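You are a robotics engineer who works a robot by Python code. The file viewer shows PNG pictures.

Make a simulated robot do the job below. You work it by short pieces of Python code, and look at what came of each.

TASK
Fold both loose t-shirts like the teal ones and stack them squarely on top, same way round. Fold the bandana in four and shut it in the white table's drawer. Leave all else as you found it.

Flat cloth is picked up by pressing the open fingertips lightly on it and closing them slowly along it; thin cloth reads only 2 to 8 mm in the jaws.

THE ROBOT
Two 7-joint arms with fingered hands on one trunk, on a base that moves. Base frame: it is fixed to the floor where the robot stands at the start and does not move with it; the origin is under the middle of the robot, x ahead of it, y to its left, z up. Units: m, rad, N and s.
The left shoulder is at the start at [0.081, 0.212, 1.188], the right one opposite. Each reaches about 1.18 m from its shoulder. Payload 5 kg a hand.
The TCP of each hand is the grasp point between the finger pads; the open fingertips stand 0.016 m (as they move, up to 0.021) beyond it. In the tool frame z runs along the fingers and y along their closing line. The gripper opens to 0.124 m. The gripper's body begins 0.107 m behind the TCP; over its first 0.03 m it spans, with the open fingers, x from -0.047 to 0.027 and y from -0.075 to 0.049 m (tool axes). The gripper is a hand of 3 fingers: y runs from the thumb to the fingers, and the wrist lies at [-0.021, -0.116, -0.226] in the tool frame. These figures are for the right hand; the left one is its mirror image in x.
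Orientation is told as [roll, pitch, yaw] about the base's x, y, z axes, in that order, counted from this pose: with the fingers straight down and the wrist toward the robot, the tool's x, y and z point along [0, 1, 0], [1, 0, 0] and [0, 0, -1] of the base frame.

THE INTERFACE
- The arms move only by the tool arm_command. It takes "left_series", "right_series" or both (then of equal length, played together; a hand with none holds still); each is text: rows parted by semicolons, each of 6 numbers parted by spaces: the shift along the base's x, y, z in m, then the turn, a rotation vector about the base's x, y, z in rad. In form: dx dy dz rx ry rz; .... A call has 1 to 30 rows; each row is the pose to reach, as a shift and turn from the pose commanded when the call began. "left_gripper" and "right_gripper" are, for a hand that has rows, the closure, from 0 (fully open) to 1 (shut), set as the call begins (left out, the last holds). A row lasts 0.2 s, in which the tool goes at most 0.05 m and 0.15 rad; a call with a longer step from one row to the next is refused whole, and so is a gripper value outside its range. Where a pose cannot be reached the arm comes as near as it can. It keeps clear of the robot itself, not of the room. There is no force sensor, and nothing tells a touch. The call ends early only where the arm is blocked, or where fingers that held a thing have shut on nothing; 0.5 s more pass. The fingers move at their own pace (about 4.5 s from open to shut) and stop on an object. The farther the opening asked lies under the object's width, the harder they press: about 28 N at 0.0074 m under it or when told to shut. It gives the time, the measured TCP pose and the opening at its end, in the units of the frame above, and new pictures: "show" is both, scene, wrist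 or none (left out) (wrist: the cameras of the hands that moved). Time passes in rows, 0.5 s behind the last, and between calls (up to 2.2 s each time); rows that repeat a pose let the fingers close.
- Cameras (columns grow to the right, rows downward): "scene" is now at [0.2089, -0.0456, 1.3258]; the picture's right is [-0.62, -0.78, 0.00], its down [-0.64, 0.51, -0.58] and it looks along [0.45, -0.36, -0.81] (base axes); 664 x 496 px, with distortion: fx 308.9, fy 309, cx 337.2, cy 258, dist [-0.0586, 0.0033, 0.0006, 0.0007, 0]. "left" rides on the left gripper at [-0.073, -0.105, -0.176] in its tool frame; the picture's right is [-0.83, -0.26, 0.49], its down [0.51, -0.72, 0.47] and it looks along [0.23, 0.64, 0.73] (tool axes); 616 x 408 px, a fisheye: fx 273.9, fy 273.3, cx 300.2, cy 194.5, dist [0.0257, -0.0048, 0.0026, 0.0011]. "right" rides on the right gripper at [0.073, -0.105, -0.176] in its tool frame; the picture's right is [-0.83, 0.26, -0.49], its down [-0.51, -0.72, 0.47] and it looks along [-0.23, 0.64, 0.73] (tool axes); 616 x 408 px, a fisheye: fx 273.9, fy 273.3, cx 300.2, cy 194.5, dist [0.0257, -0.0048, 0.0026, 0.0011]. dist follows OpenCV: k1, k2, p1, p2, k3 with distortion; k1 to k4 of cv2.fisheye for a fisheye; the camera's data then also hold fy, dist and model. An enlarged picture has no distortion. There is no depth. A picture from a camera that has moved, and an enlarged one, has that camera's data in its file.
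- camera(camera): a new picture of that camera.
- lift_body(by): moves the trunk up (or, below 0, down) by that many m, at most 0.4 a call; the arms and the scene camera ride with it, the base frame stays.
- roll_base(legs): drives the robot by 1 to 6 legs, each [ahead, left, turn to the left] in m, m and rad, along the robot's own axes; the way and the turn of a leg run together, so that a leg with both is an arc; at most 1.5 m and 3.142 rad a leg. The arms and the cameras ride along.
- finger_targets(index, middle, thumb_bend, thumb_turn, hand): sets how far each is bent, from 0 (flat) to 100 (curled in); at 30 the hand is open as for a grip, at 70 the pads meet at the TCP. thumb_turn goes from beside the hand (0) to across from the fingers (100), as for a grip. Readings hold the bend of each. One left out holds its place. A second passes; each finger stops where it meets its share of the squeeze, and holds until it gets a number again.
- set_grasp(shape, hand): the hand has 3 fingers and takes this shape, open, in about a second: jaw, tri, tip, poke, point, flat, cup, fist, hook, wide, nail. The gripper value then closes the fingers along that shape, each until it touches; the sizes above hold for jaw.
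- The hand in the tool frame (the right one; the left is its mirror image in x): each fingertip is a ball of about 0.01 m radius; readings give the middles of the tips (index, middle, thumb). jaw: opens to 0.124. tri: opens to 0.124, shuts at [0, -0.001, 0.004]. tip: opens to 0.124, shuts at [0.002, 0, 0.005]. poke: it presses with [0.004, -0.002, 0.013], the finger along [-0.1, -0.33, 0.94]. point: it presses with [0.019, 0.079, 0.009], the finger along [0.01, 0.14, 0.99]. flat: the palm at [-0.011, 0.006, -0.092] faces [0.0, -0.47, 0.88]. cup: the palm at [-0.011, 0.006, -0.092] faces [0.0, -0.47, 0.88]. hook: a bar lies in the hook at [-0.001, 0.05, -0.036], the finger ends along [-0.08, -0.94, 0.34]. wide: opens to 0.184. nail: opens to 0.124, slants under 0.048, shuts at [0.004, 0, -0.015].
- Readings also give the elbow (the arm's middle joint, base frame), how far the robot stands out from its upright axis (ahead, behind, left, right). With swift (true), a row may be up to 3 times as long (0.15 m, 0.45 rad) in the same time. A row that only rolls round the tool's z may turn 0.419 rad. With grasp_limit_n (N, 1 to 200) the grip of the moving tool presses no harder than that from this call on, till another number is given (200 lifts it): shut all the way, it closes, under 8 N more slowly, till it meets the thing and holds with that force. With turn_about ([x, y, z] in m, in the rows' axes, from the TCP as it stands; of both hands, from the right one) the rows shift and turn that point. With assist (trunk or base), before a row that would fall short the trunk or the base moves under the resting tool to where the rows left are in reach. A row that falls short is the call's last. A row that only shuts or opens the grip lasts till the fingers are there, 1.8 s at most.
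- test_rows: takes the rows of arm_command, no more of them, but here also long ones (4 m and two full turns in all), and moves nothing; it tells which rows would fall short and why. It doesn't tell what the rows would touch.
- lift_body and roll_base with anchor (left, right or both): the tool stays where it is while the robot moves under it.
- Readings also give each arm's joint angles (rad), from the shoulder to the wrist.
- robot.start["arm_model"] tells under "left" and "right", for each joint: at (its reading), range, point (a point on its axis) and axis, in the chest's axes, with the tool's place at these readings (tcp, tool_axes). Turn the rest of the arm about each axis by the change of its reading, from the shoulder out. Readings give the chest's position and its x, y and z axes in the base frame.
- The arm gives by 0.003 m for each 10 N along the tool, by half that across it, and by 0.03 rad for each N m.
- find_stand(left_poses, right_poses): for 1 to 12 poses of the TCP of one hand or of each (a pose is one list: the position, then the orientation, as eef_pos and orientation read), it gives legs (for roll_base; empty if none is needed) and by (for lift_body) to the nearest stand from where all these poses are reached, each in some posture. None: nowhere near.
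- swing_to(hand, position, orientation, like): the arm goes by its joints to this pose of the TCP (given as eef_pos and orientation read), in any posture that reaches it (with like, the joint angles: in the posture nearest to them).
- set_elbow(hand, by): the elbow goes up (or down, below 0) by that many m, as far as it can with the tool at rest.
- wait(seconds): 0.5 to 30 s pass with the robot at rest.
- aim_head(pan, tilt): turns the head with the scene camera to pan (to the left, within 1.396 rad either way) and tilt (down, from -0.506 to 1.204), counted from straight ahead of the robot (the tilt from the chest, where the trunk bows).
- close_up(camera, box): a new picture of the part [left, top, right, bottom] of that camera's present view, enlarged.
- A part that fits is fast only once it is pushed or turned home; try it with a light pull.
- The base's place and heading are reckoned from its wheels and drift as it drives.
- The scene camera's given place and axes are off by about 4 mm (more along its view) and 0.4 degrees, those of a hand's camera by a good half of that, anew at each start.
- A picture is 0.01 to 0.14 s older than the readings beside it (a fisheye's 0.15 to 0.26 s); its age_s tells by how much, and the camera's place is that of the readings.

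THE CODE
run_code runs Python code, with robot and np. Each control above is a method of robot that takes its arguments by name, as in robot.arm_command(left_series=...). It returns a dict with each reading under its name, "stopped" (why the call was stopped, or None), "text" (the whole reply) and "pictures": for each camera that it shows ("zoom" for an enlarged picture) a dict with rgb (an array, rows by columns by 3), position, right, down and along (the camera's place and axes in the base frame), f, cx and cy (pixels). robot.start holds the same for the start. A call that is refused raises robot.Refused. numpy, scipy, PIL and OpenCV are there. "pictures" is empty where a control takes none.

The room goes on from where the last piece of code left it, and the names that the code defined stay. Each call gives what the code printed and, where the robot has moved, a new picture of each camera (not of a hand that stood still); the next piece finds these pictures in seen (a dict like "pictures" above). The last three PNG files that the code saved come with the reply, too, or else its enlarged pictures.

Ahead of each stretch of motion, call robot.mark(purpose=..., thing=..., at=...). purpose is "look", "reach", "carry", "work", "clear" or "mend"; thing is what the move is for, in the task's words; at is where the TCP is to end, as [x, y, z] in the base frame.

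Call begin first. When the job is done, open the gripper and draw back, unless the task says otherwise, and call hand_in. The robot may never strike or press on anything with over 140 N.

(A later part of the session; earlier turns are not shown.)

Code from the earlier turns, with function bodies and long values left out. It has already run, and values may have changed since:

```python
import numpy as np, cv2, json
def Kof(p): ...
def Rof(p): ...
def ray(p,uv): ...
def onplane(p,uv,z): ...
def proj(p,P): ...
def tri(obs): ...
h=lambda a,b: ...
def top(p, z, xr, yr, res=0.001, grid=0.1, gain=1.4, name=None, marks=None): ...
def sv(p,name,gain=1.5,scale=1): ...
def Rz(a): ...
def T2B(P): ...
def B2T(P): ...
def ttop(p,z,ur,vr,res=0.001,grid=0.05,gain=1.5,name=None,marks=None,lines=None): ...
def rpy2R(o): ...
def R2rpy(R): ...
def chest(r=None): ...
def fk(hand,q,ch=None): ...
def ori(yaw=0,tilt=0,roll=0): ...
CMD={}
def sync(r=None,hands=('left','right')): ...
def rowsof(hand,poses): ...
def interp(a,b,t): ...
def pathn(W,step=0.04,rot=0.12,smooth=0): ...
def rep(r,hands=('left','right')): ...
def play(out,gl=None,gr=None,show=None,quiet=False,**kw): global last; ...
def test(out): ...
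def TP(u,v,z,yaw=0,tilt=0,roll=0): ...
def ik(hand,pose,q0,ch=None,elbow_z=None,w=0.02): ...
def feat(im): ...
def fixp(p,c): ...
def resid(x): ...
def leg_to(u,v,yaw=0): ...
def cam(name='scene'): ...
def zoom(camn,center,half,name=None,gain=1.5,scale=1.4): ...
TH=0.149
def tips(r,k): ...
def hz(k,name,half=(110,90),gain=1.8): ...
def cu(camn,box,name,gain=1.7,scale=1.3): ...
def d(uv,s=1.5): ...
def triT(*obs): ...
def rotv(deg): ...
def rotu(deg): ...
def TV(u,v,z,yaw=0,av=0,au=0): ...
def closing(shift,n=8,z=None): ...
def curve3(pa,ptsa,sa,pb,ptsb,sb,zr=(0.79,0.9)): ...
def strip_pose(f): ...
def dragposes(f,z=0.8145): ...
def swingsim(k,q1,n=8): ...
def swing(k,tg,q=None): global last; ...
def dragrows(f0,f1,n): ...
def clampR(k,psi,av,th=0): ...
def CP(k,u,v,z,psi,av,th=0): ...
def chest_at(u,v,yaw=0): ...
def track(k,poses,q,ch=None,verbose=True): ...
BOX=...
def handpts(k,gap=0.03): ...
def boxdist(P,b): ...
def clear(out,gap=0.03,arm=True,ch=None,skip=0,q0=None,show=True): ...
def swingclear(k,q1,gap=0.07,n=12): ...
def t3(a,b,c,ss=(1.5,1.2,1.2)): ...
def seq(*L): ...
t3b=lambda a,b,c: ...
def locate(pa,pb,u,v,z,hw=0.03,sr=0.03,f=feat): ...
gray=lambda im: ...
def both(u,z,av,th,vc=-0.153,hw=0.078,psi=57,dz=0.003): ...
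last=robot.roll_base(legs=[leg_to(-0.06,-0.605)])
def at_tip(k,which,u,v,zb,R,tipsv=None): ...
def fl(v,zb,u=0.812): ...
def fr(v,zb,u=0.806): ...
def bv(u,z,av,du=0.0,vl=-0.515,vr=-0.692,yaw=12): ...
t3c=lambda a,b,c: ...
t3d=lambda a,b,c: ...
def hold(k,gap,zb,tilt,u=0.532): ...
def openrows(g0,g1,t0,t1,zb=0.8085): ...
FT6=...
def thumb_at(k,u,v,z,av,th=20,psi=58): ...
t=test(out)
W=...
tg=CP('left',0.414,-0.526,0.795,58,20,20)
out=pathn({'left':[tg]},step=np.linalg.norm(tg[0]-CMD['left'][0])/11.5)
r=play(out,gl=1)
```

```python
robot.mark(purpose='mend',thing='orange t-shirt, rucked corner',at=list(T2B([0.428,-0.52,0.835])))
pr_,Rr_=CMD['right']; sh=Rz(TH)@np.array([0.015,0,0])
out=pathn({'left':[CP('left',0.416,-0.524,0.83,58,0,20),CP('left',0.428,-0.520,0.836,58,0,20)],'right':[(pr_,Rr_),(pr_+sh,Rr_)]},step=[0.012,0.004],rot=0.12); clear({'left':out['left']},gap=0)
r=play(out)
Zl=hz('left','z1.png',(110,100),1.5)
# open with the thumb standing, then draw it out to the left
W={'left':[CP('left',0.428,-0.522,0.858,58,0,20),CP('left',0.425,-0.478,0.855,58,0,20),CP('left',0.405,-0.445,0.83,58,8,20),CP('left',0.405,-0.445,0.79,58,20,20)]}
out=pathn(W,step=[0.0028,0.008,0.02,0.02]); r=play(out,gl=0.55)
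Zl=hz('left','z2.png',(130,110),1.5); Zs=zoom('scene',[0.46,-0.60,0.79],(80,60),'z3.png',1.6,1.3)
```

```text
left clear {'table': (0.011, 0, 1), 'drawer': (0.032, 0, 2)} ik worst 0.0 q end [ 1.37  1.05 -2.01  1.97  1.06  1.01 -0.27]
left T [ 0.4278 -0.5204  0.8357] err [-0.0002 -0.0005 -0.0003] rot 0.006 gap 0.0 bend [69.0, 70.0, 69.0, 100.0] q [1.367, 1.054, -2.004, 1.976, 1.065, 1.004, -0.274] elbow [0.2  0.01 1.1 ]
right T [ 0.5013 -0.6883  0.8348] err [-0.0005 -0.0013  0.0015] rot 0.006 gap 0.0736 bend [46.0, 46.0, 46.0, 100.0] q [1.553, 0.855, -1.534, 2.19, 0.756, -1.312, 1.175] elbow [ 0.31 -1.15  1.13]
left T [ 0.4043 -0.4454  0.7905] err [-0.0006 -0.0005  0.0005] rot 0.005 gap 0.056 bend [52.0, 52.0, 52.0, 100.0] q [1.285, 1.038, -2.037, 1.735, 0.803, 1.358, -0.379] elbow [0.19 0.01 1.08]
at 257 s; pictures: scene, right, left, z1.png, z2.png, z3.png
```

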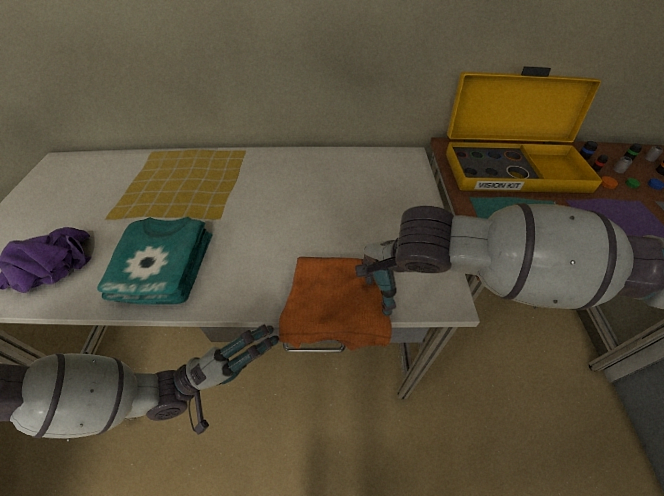

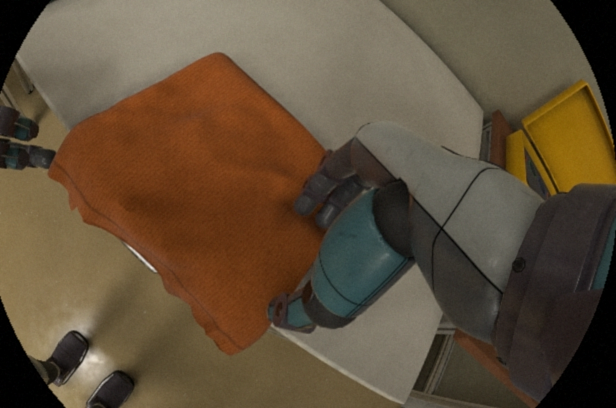

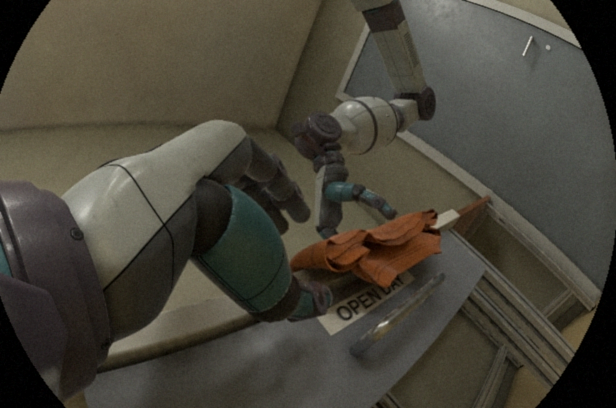

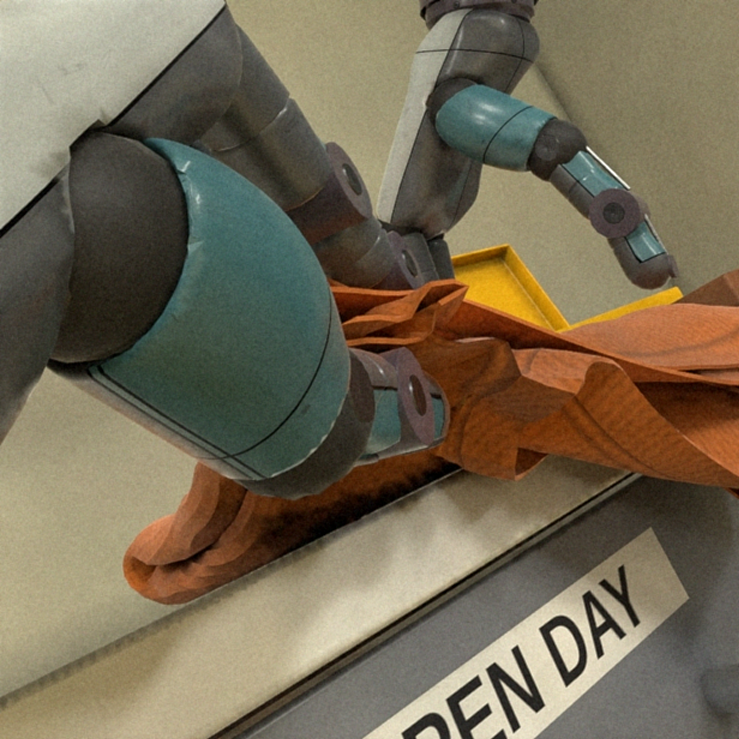

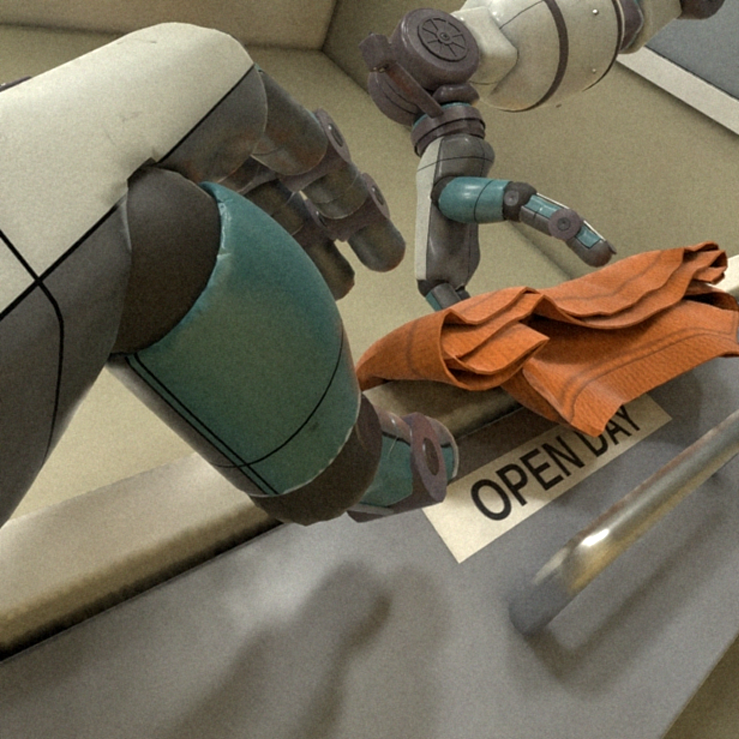

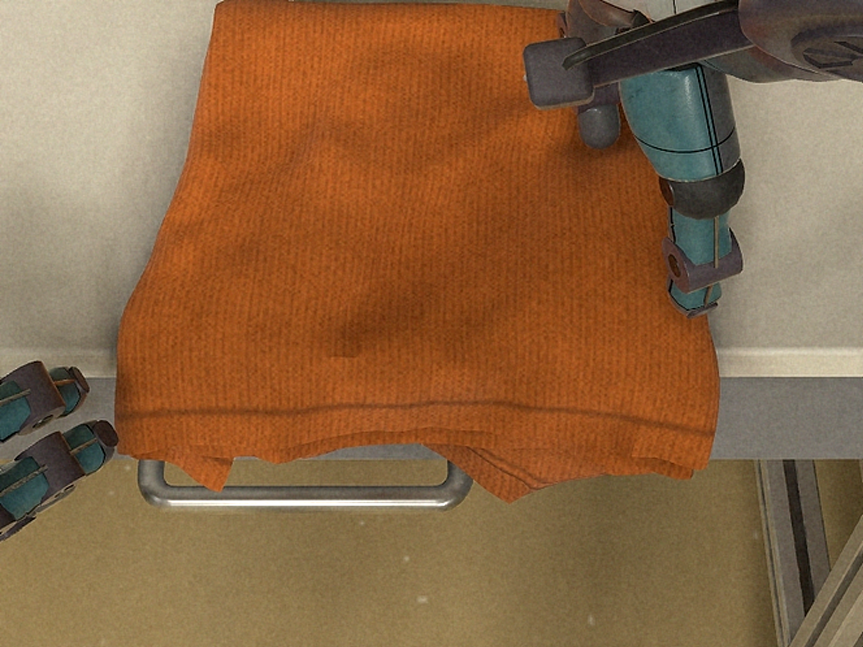

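```python
Zr=zoom('right',[0.42,-0.6,0.78],(140,140),'z1.png',1.6,1.2)
t3e=lambda a,b,c:t3(a,b,c,(1.3,1.2,1.2))
print('hem L top',t3e((121,455),None,(443,315)))
print('flap end',t3e((221,490),None,(549,338)))
print('neck L',t3e((277,463),None,(590,436)))
print('neck R',t3e((512,502),None,(738,357)))
for nm,uv in (('tube bottom at hem',(470,389)),('tube bottom mid',(420,380)),('shoulder',(522,368)),('collar low fold',(505,390))):
    print(nm,[B2T(Zl['position']+ray(Zl,d(uv,1.2))[0]*t).round(3) for t in (0.2,0.22,0.24,0.26,0.28)])
ttop(Zs,0.79,(0.36,0.62),(-0.76,-0.42),res=0.0005,name='t0.png',grid=0.025)
```

```text
hem L top (array([ 0.4016, -0.4748,  0.7878]), array([0.0004, 0.0004]))
flap end (array([ 0.3992, -0.5112,  0.7627]), array([0.0017, 0.0017]))
neck L (array([ 0.4266, -0.5282,  0.732 ]), array([0.005, 0.005]))
neck R (array([ 0.4126, -0.6319,  0.7242]), array([0.0038, 0.0038]))
tube bottom at hem [array([ 0.392, -0.451,  0.754]), array([ 0.405, -0.465,  0.76 ]), array([ 0.418, -0.479,  0.766]), array([ 0.432, -0.492,  0.771]), array([ 0.445, -0.506,  0.777])]
tube bottom mid [array([ 0.396, -0.441,  0.765]), array([ 0.41 , -0.454,  0.772]), array([ 0.424, -0.467,  0.779]), array([ 0.437, -0.48 ,  0.786]), array([ 0.451, -0.493,  0.793])]
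shoulder [array([ 0.381, -0.463,  0.748]), array([ 0.393, -0.478,  0.754]), array([ 0.405, -0.493,  0.759]), array([ 0.418, -0.508,  0.765]), array([ 0.43 , -0.522,  0.77 ])]
collar low fold [array([ 0.387, -0.458,  0.747]), array([ 0.4  , -0.472,  0.752]), array([ 0.413, -0.487,  0.758]), array([ 0.426, -0.501,  0.763]), array([ 0.439, -0.515,  0.768])]
at 257 s; pictures: z1.png, t0.png
```

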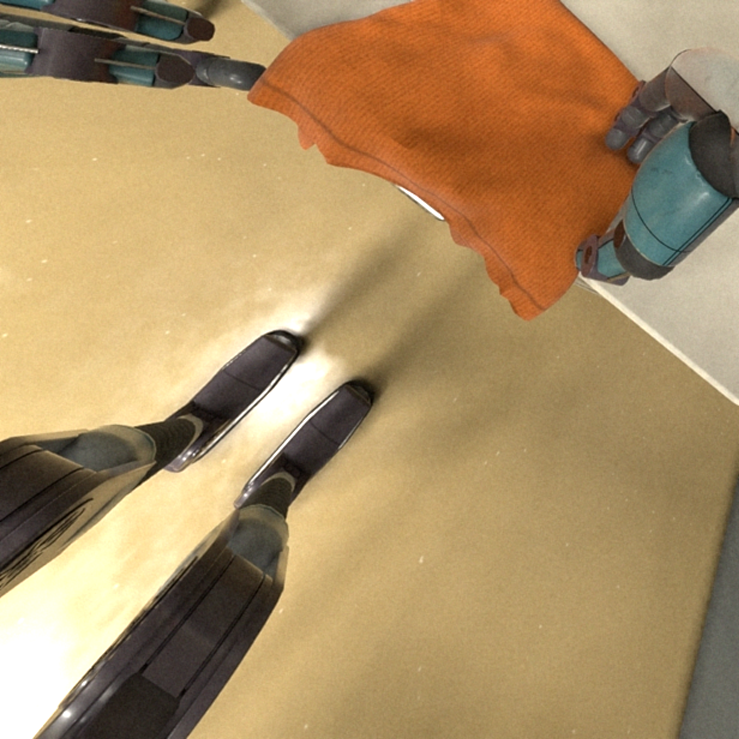

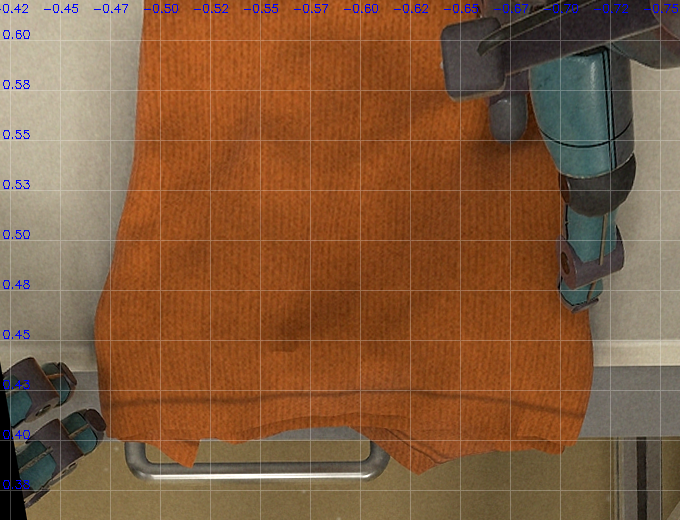

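```python
robot.mark(purpose='mend',thing='orange t-shirt, left hem flap',at=list(thumb_at('left',0.414,-0.505,0.766,15)[0]))
FT6['left']=np.array(last['left_fingertips'])
W={'left':[thumb_at('left',0.414,-0.468,0.748,15),thumb_at('left',0.414,-0.474,0.766,15),thumb_at('left',0.413,-0.507,0.768,15),thumb_at('left',0.413,-0.507,0.752,15),thumb_at('left',0.414,-0.48,0.748,15)]}
out=pathn(W,step=[0.02,0.01,0.006,0.01,0.02],rot=0.12); clear(out,gap=0.056)
r=play(out)
Zl=hz('left','z2.png',(130,110),1.5); Zs=zoom('scene',[0.46,-0.60,0.79],(80,60),'z3.png',1.6,1.3)
ttop(Zs,0.79,(0.36,0.62),(-0.76,-0.42),res=0.0005,name='t0.png',grid=0.025)
```

```text
left clear {'table': (0.019, 3, 2), 'drawer': (0.031, 1, 2), 'handle': (0.03, 1, 2)} ik worst 0.0 q end [ 1.28  0.99 -2.03  1.78  0.88  1.27 -0.38]
left T [ 0.4093 -0.4887  0.7864] err [ 0.0004 -0.0005  0.0002] rot 0.003 gap 0.056 bend [52.0, 52.0, 52.0, 100.0] q [1.276, 0.993, -2.023, 1.777, 0.874, 1.26, -0.379] elbow [ 0.2  -0.    1.07]
at 261 s; pictures: scene, left, z2.png, z3.png, t0.png
```

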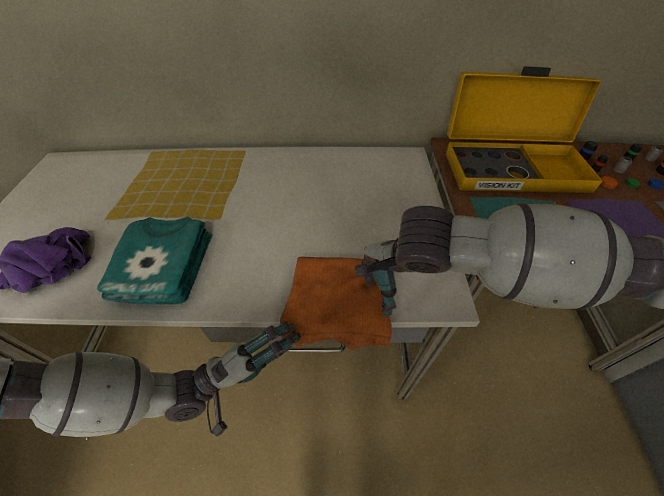

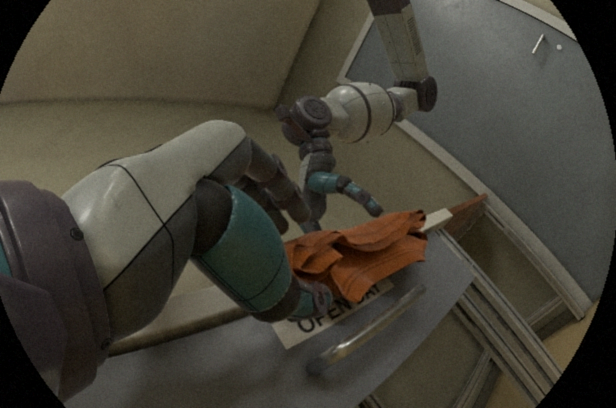

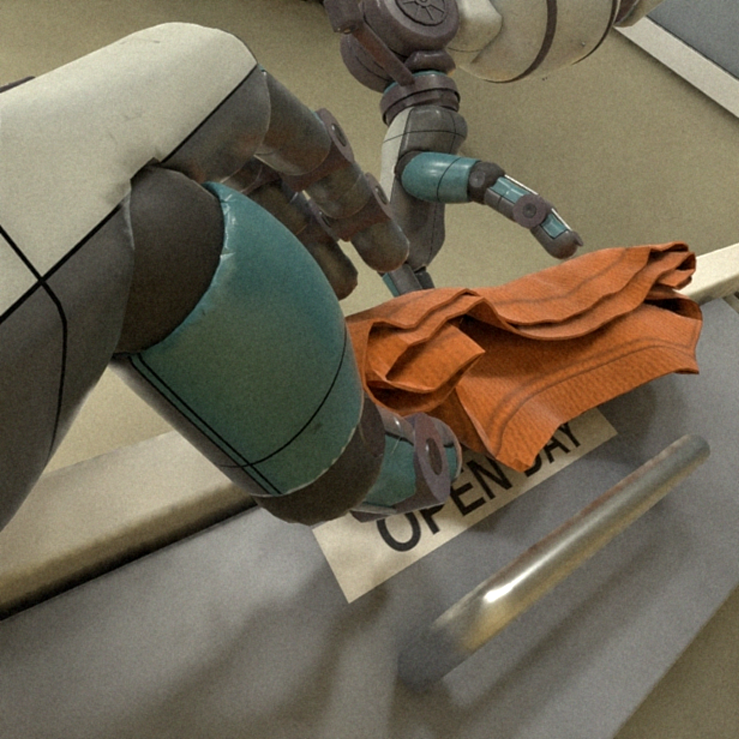

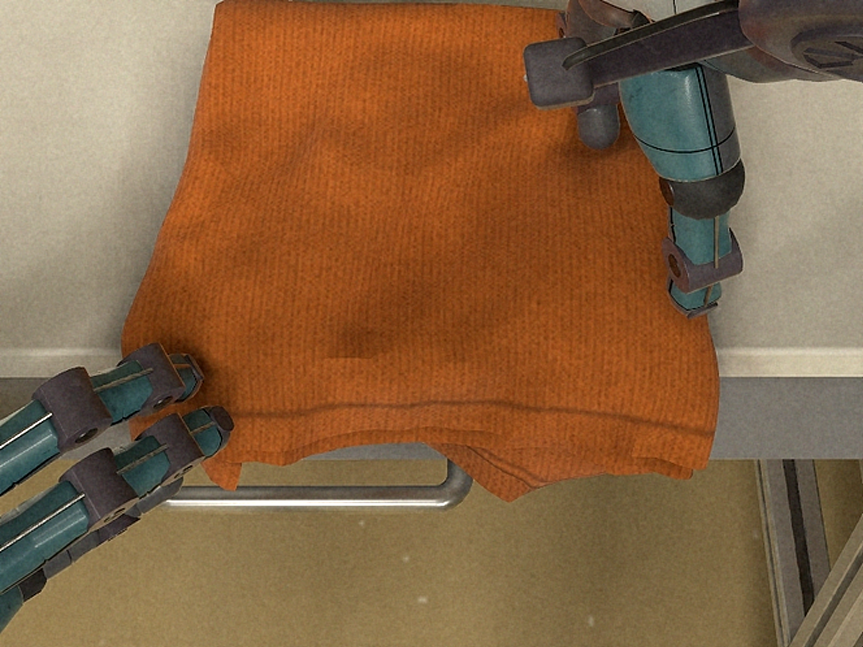

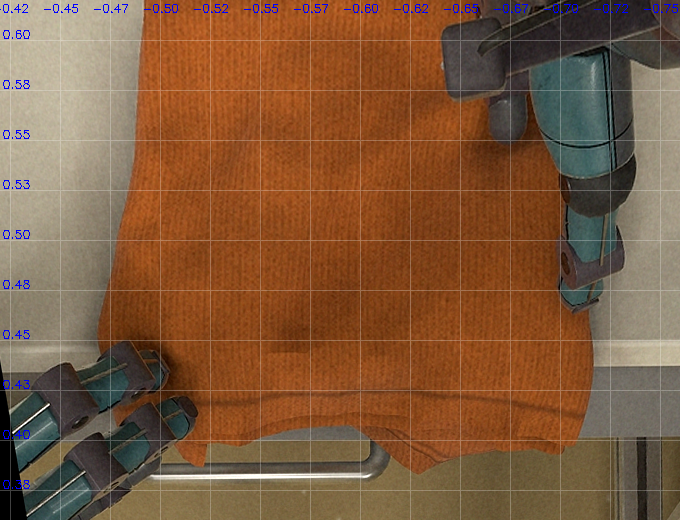

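```python
import inspect
Zs=zoom('scene',[0.47,-0.58,0.79],(130,100),'zs.png',1.5,1.5)
Zl=hz('left','zl.png',(130,100))
Zr=zoom('right',[0.44,-0.56,0.78],(160,120),'zr.png',1.8,1.2)
rep(last)
print(tips(last,'left'),tips(last,'right'))
```

```text
left T [ 0.4093 -0.4887  0.7864] err [ 0.0004 -0.0005  0.0002] rot 0.003 gap 0.056 bend [52.0, 52.0, 52.0, 100.0] q [1.276, 0.993, -2.023, 1.777, 0.874, 1.26, -0.379] elbow [ 0.2  -0.    1.07]
right T [ 0.5017 -0.6883  0.8348] err [-0.0001 -0.0012  0.0015] rot 0.006 gap 0.0744 bend [46.0, 46.0, 46.0, 100.0] q [1.553, 0.855, -1.534, 2.189, 0.754, -1.311, 1.175] elbow [ 0.31 -1.15  1.13]
[[ 0.4032 -0.5082  0.8199]
 [ 0.4227 -0.4951  0.8258]
 [ 0.4144 -0.4805  0.7482]] [[ 0.5437 -0.6699  0.8207]
 [ 0.5497 -0.6931  0.8207]
 [ 0.4554 -0.6994  0.8423]]
at 261 s; pictures: zs.png, zl.png, zr.png
```

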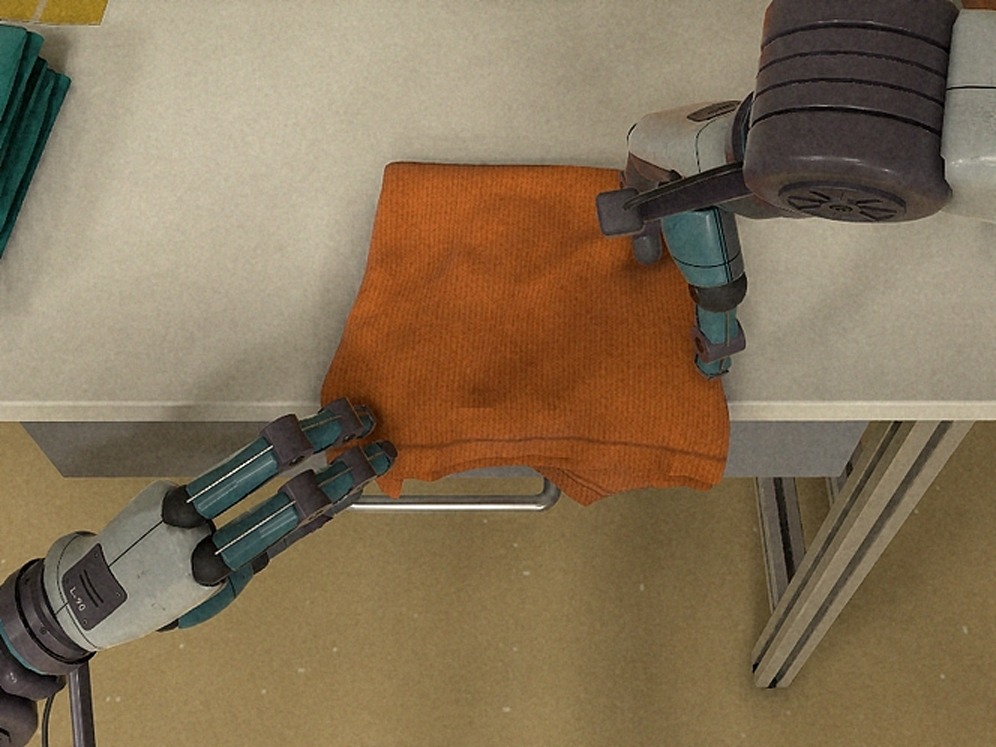

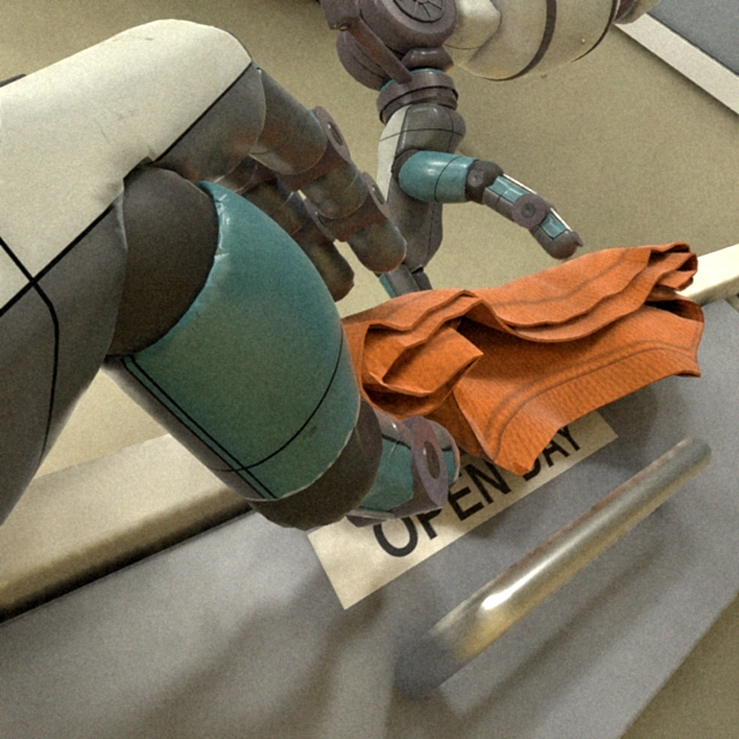

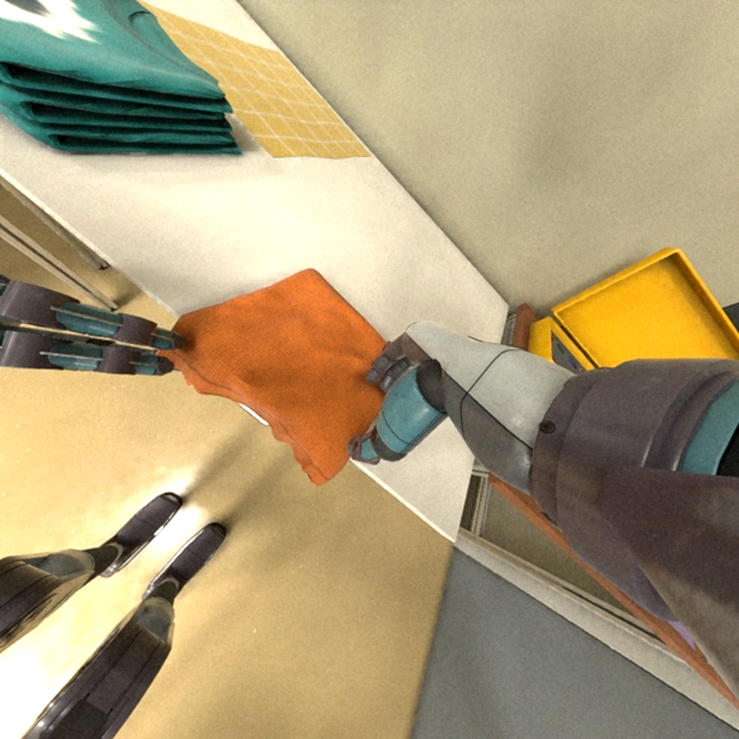

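```python
W=[thumb_at('left',0.434,-0.492,0.750,40),thumb_at('left',0.437,-0.511,0.753,45),thumb_at('left',0.428,-0.514,0.766,35),thumb_at('left',0.419,-0.513,0.778,22)]
out=pathn({'left':W},step=0.012,rot=0.12)
r=test(out); clear(out,gap=0.056)
for w in W: print(B2T(w[0]), B2T(w[0]+FT6['left']@w[1].T).round(3).tolist())
```

```text
10 rows: every row is in reach
left fingertips at the last pose, as now bent (base frame): [[0.467, -0.49, 0.848], [0.484, -0.474, 0.855], [0.482, -0.459, 0.778]]
left clear {'table': (0.007, 7, 2), 'drawer': (0.009, 5, 2), 'handle': (0.019, 5, 8)} ik worst 0.0 q end [ 1.28  0.97 -1.99  1.82  0.85  1.24 -0.49]
[ 0.4132 -0.5002  0.7825] [[0.394, -0.52, 0.81], [0.409, -0.507, 0.824], [0.434, -0.492, 0.75]]
[ 0.4135 -0.5192  0.7836] [[0.391, -0.539, 0.81], [0.405, -0.526, 0.824], [0.437, -0.511, 0.753]]
[ 0.4101 -0.5222  0.8002] [[0.393, -0.542, 0.83], [0.409, -0.529, 0.842], [0.428, -0.514, 0.766]]
[ 0.4093 -0.5212  0.8153] [[0.399, -0.541, 0.848], [0.418, -0.528, 0.856], [0.419, -0.513, 0.778]]
at 261 s; pictures: scene
```

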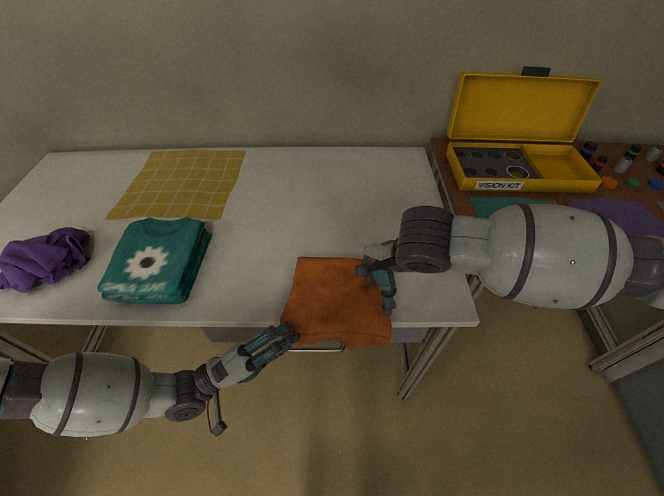

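```python
robot.mark(purpose='reach',thing='orange t-shirt, left corner of the folded packet',at=[float(x) for x in W[-1][0]])
play(out)
Zs=zoom('scene',[0.47,-0.56,0.79],(100,75),'zs.png',1.5,1.5)
Zl=hz('left','zl.png',(110,90))
Zr=zoom('right',[0.43,-0.52,0.78],(70,55),'zr.png',1.5,1.2)
print(tips(last,'left'))
```

```text
left T [ 0.4089 -0.5215  0.8149] err [-0.0003 -0.0004 -0.0004] rot 0.007 gap 0.056 bend [52.0, 52.0, 52.0, 100.0] q [1.29, 0.969, -2.002, 1.827, 0.855, 1.241, -0.497] elbow [ 0.21 -0.01  1.06]
[[ 0.399  -0.5411  0.8475]
 [ 0.4175 -0.5279  0.8556]
 [ 0.4185 -0.5133  0.7776]]
at 263 s; pictures: scene, left, zs.png, zl.png, zr.png
```

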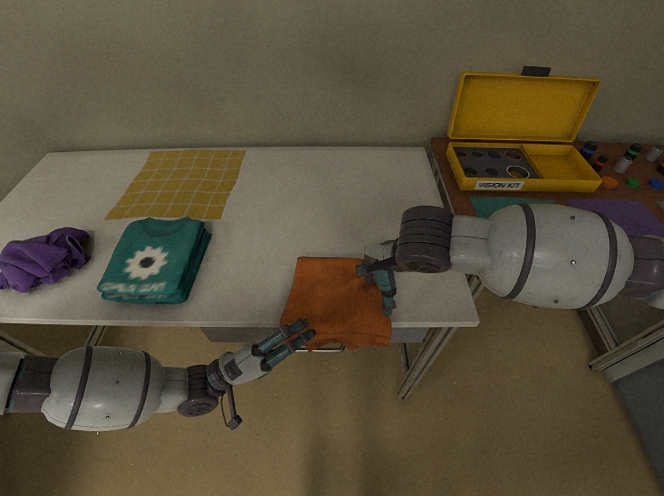

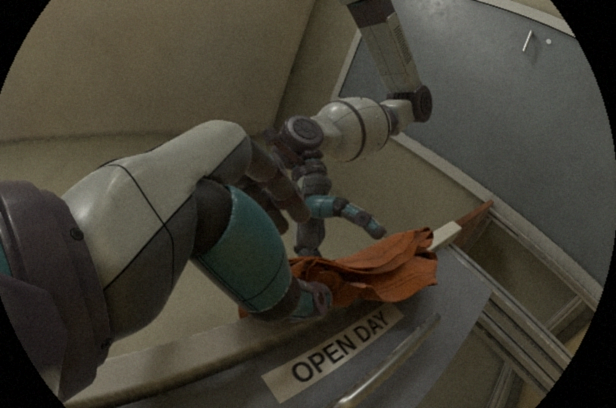

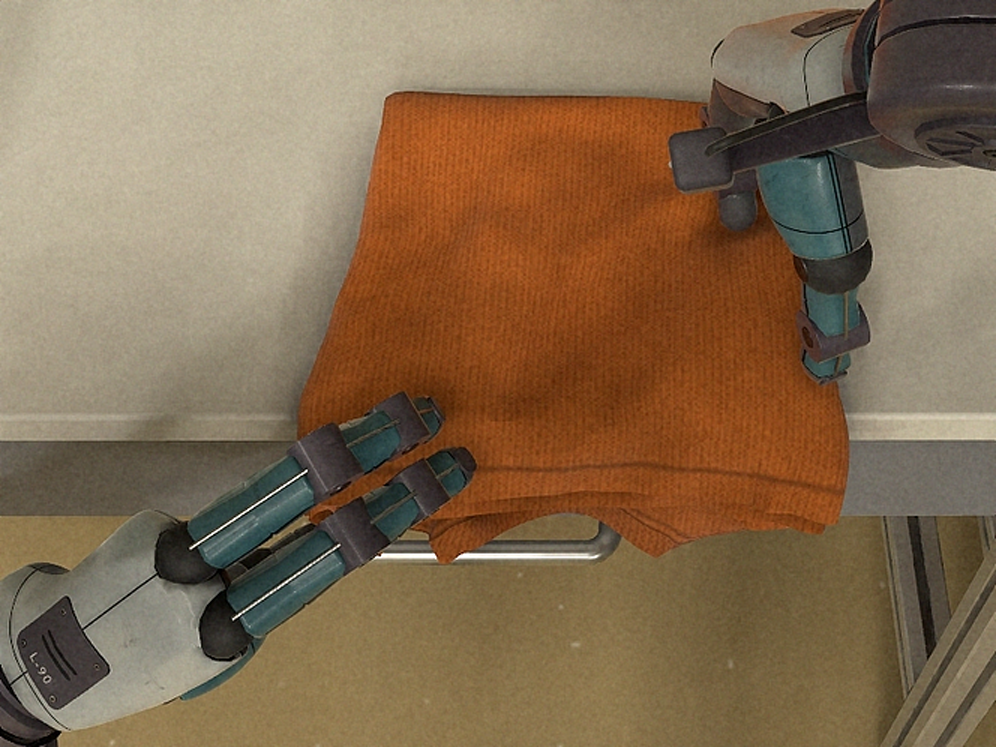

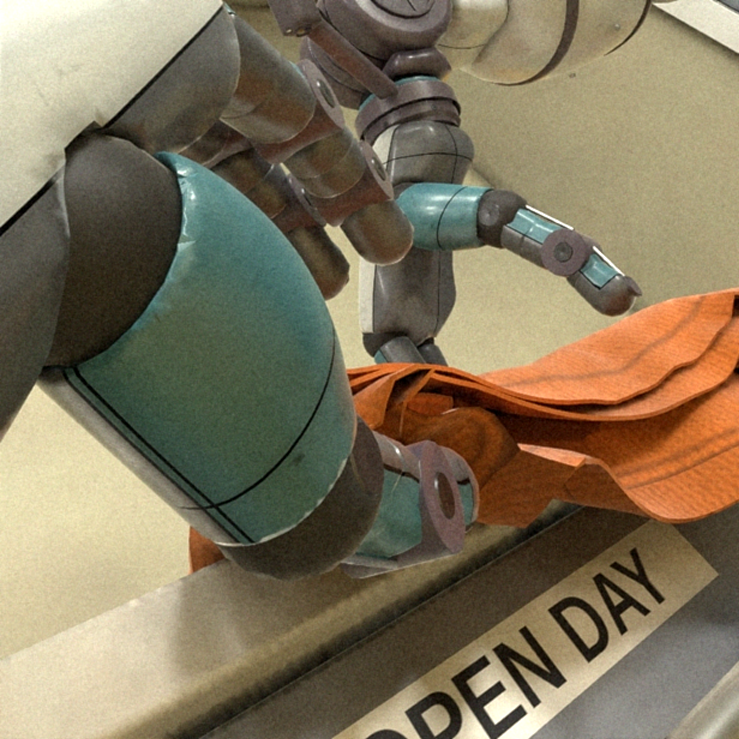

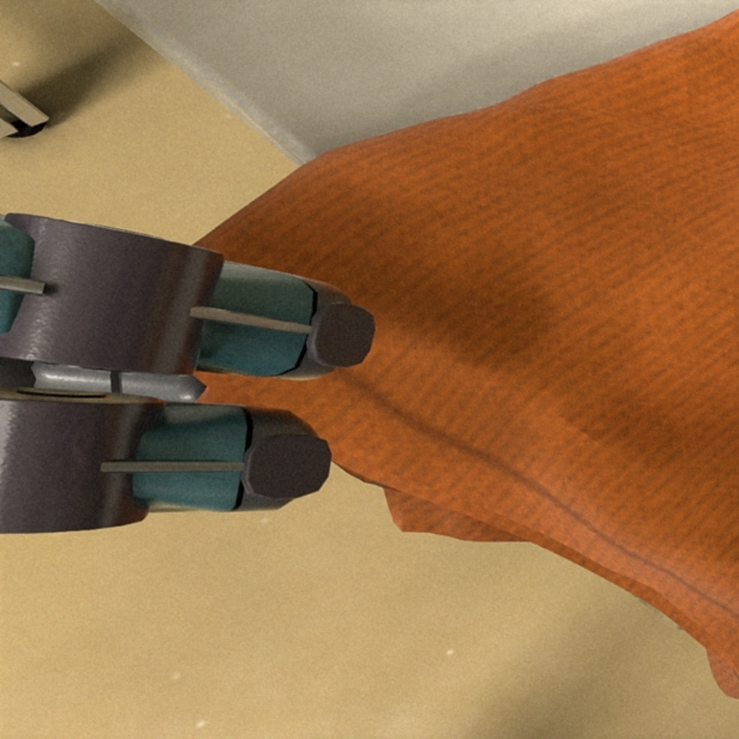

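```python
Zl=zoom('left',[0.418,-0.515,0.785],(60,45),'zl.png',2.4,1.5)
Zs=zoom('scene',[0.42,-0.51,0.79],(50,38),'zs.png',1.7,1.5)
print(proj(Zl,[T2B(x) for x in tips(last,'left')])*1.5, proj(Zs,[T2B(x) for x in tips(last,'left')])*1.5)
```

```text
[[ 367.1011 -120.2151]
 [ 208.7947  -31.0165]
 [ 491.1416  499.4307]] [[616.3167 355.6321]
 [555.2546 253.7954]
 [521.9806 406.694 ]]
at 263 s; pictures: zl.png, zs.png
```

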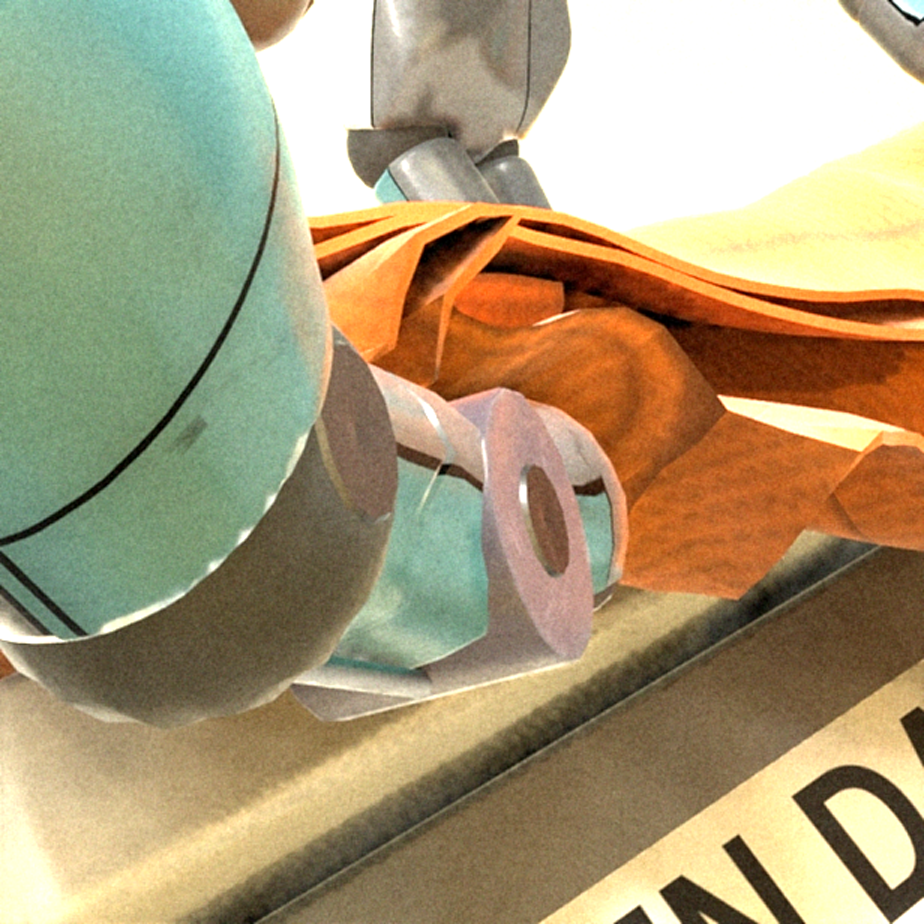

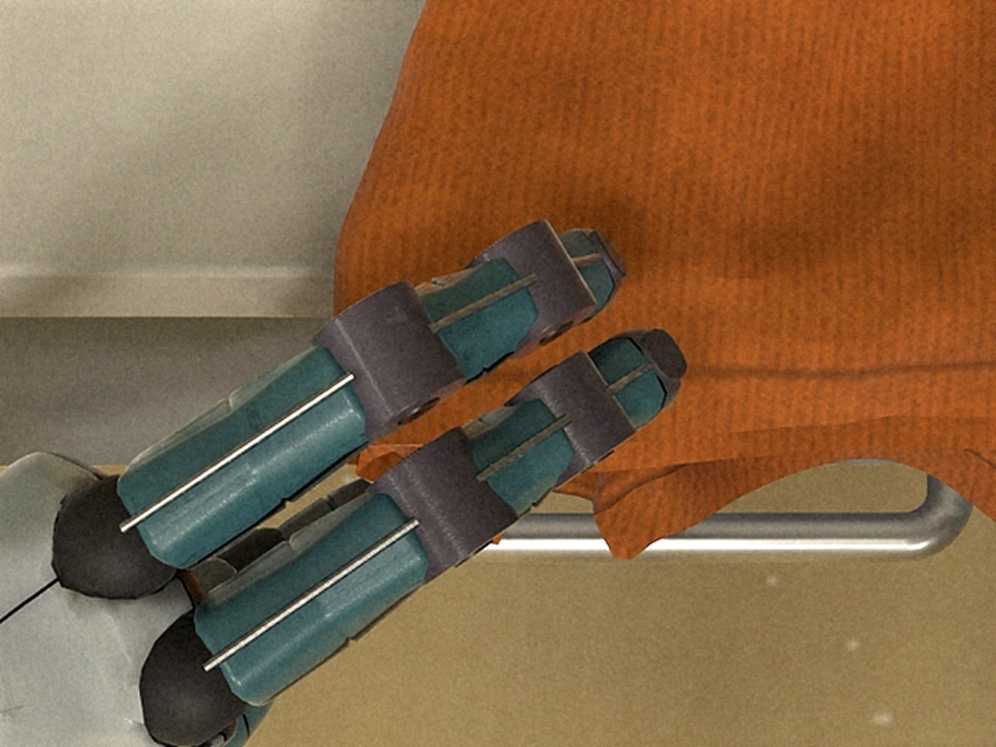

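```python
SH={'left':np.array([[-0.008,0.01,0.005],[0.016,0.01,0.005],[0,-0.011,0.004]]),'right':np.array([[0.008,0.01,0.005],[-0.016,0.01,0.005],[0,-0.011,0.004]])}
tg=at_tip('left','t',0.4225,-0.516,0.786-0.01,clampR('left',58,16,18),SH['left'])
print(B2T(tg[0]),B2T(tg[0]+SH['left']@tg[1].T).round(3))
rows=[interp(CMD['left'],tg,min(1,(i+1)/9)) for i in range(12)]
out={'left':rows}
clear({'left':[tg]},gap=0.004)
robot.mark(purpose='reach',thing='orange t-shirt, left corner of the folded packet',at=[float(x) for x in tg[0]])
play(out,gl=1.0)
Zs=zoom('scene',[0.44,-0.53,0.79],(70,52),'zs.png',1.6,1.5)
Zl=hz('left','zl.png',(80,65),2.0)
Zr=zoom('right',[0.43,-0.52,0.78],(70,55),'zr.png',1.5,1.2)
print(tips(last,'left'))
```

```text
[ 0.4191 -0.5157  0.7972] [[ 0.414 -0.527  0.804]
 [ 0.434 -0.514  0.81 ]
 [ 0.423 -0.516  0.786]]
left clear {'table': (0.004, 0, 1), 'drawer': (0.023, 0, 2)} ik worst 0.0 q end [ 1.29  0.95 -2.01  1.77  0.88  1.27 -0.4 ]
left T [ 0.4183 -0.5159  0.7985] err [-0.0007 -0.0003  0.0013] rot 0.007 gap 0.0 bend [69.0, 70.0, 69.0, 100.0] q [1.274, 0.949, -1.997, 1.775, 0.88, 1.264, -0.403] elbow [ 0.22 -0.02  1.06]
[[ 0.4138 -0.5254  0.8007]
 [ 0.4325 -0.5142  0.809 ]
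 [ 0.4226 -0.5149  0.7829]]
at 268 s; pictures: scene, left, zs.png, zl.png, zr.png
```

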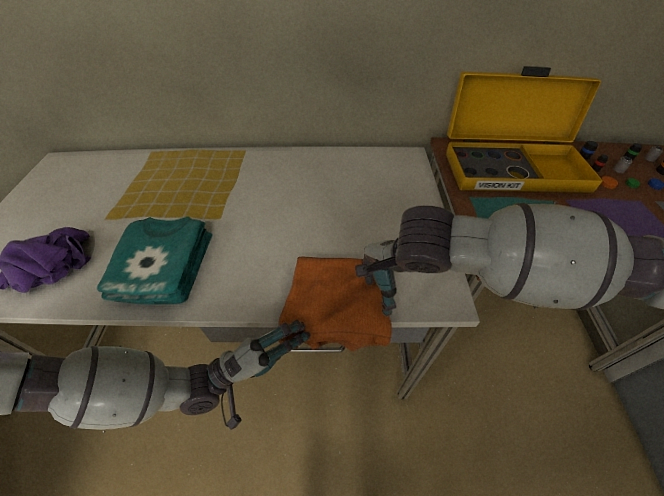

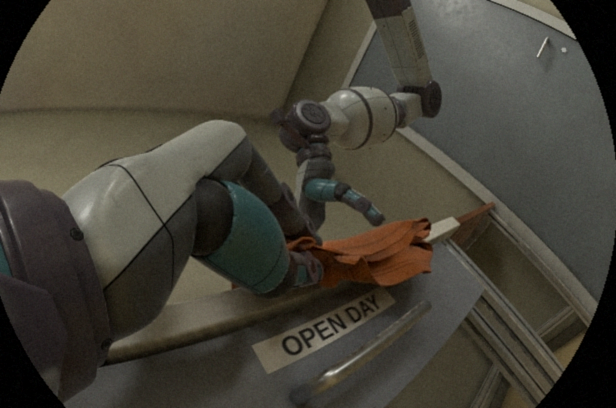

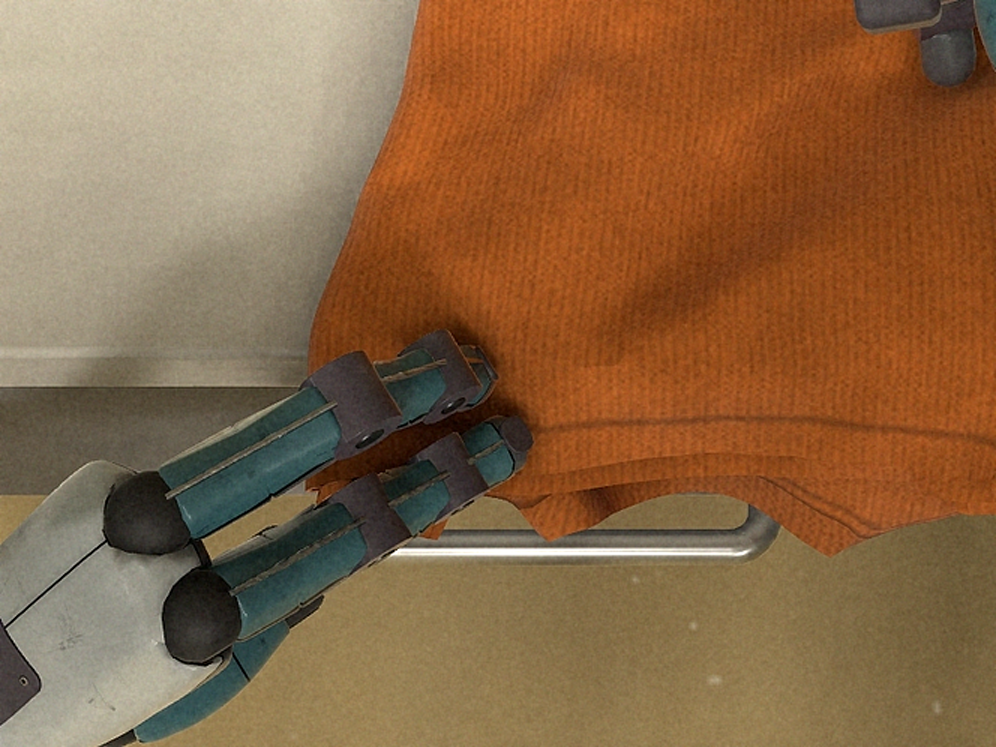

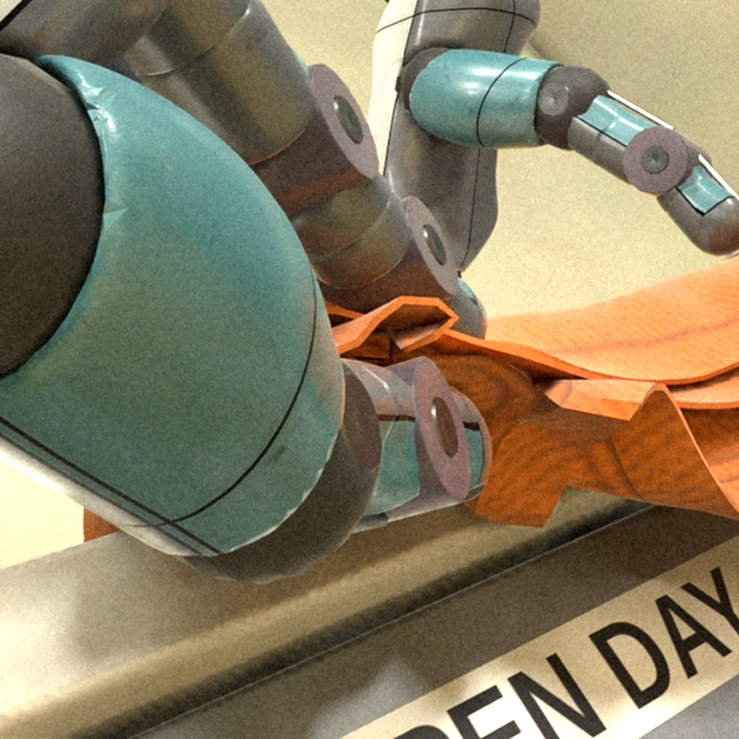

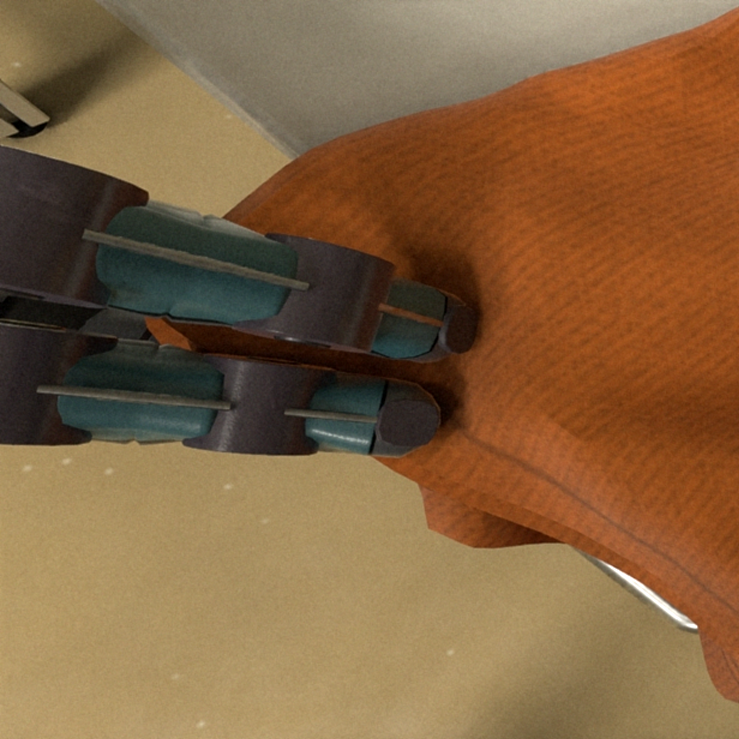

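```python
du=T2B([-0.015,0,0])-T2B([0,0,0])
W={'left':[(CMD['left'][0]+du+np.array([0,0,0.004]),CMD['left'][1])],'right':[(CMD['right'][0]+du,CMD['right'][1])]}
o1=pathn(W,step=0.005)
sv_=dict(CMD)
for k in o1: CMD[k]=o1[k][-1]
o2=pathn({'right':[(CMD['right'][0]+np.array([0,0,0.025]),CMD['right'][1]),TP(0.47,-0.79,0.95,50,25)]},step=[0.012,0.04])
CMD.update(sv_)
outR={'right':o1['right']+o2['right']}
test(outR); q=clear(outR,gap=0.074)
```

```text
15 rows: every row is in reach
right fingertips at the last pose, as now bent (base frame): [[0.59, -0.684, 0.966], [0.611, -0.697, 0.965], [0.552, -0.763, 0.927]]
right clear {'table': (0.009, 3, 0), 'drawer': (0.031, 3, 0)} ik worst 0.0001 q end [ 1.61  1.46 -1.62  2.36  0.92 -0.23  0.34]
at 268 s; pictures: scene
```

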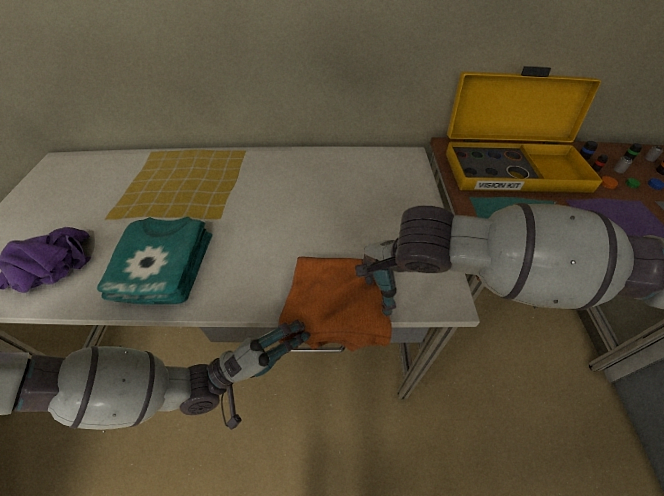

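```python
robot.mark(purpose='work',thing='orange t-shirt, draw the packet over the table edge',at=[float(x) for x in W['right'][0][0]])
play(o1,quiet=True)
robot.mark(purpose='reach',thing='orange t-shirt, right corner of the folded packet',at=[float(x) for x in T2B([0.41,-0.68,0.795])])
play(o2,gr=0.55)
tg=CP('right',0.385,-0.79,0.905,60,0,32)
q1,e,er,el=ik('right',tg,np.array([1.67,1.45,-2.19,2.2,0.84,0.77,0.01]),None,w=0.03); print(q1.round(2),e,er)
swingclear('right',q1)
o3=pathn({'right':[tg]}); test(o3)
Zs=zoom('scene',[0.47,-0.60,0.79],(100,75),'zs.png',1.5,1.5)
Zl=zoom('left',[0.41,-0.62,0.77],(90,70),'zl.png',2.0,1.2)
```

```text
right T [ 0.4701 -0.7918  0.9504] err [ 0.0004 -0.0018  0.0004] rot 0.004 gap 0.0552 bend [52.0, 52.0, 53.0, 100.0] q [1.566, 1.466, -1.576, 2.36, 0.922, -0.23, 0.325] elbow [ 0.08 -1.28  1.23]
[ 1.68  1.45 -2.19  2.19  0.82  0.77  0.04] 1.847001267338071e-06 9.677729182704742e-06
right swing clear {'table': (0.073, 8, 2)}
6 rows: every row is in reach
right fingertips at the last pose, as now bent (base frame): [[0.492, -0.714, 0.935], [0.513, -0.723, 0.934], [0.484, -0.755, 0.871]]
at 271 s; pictures: scene, right, left, zs.png, zl.png
```

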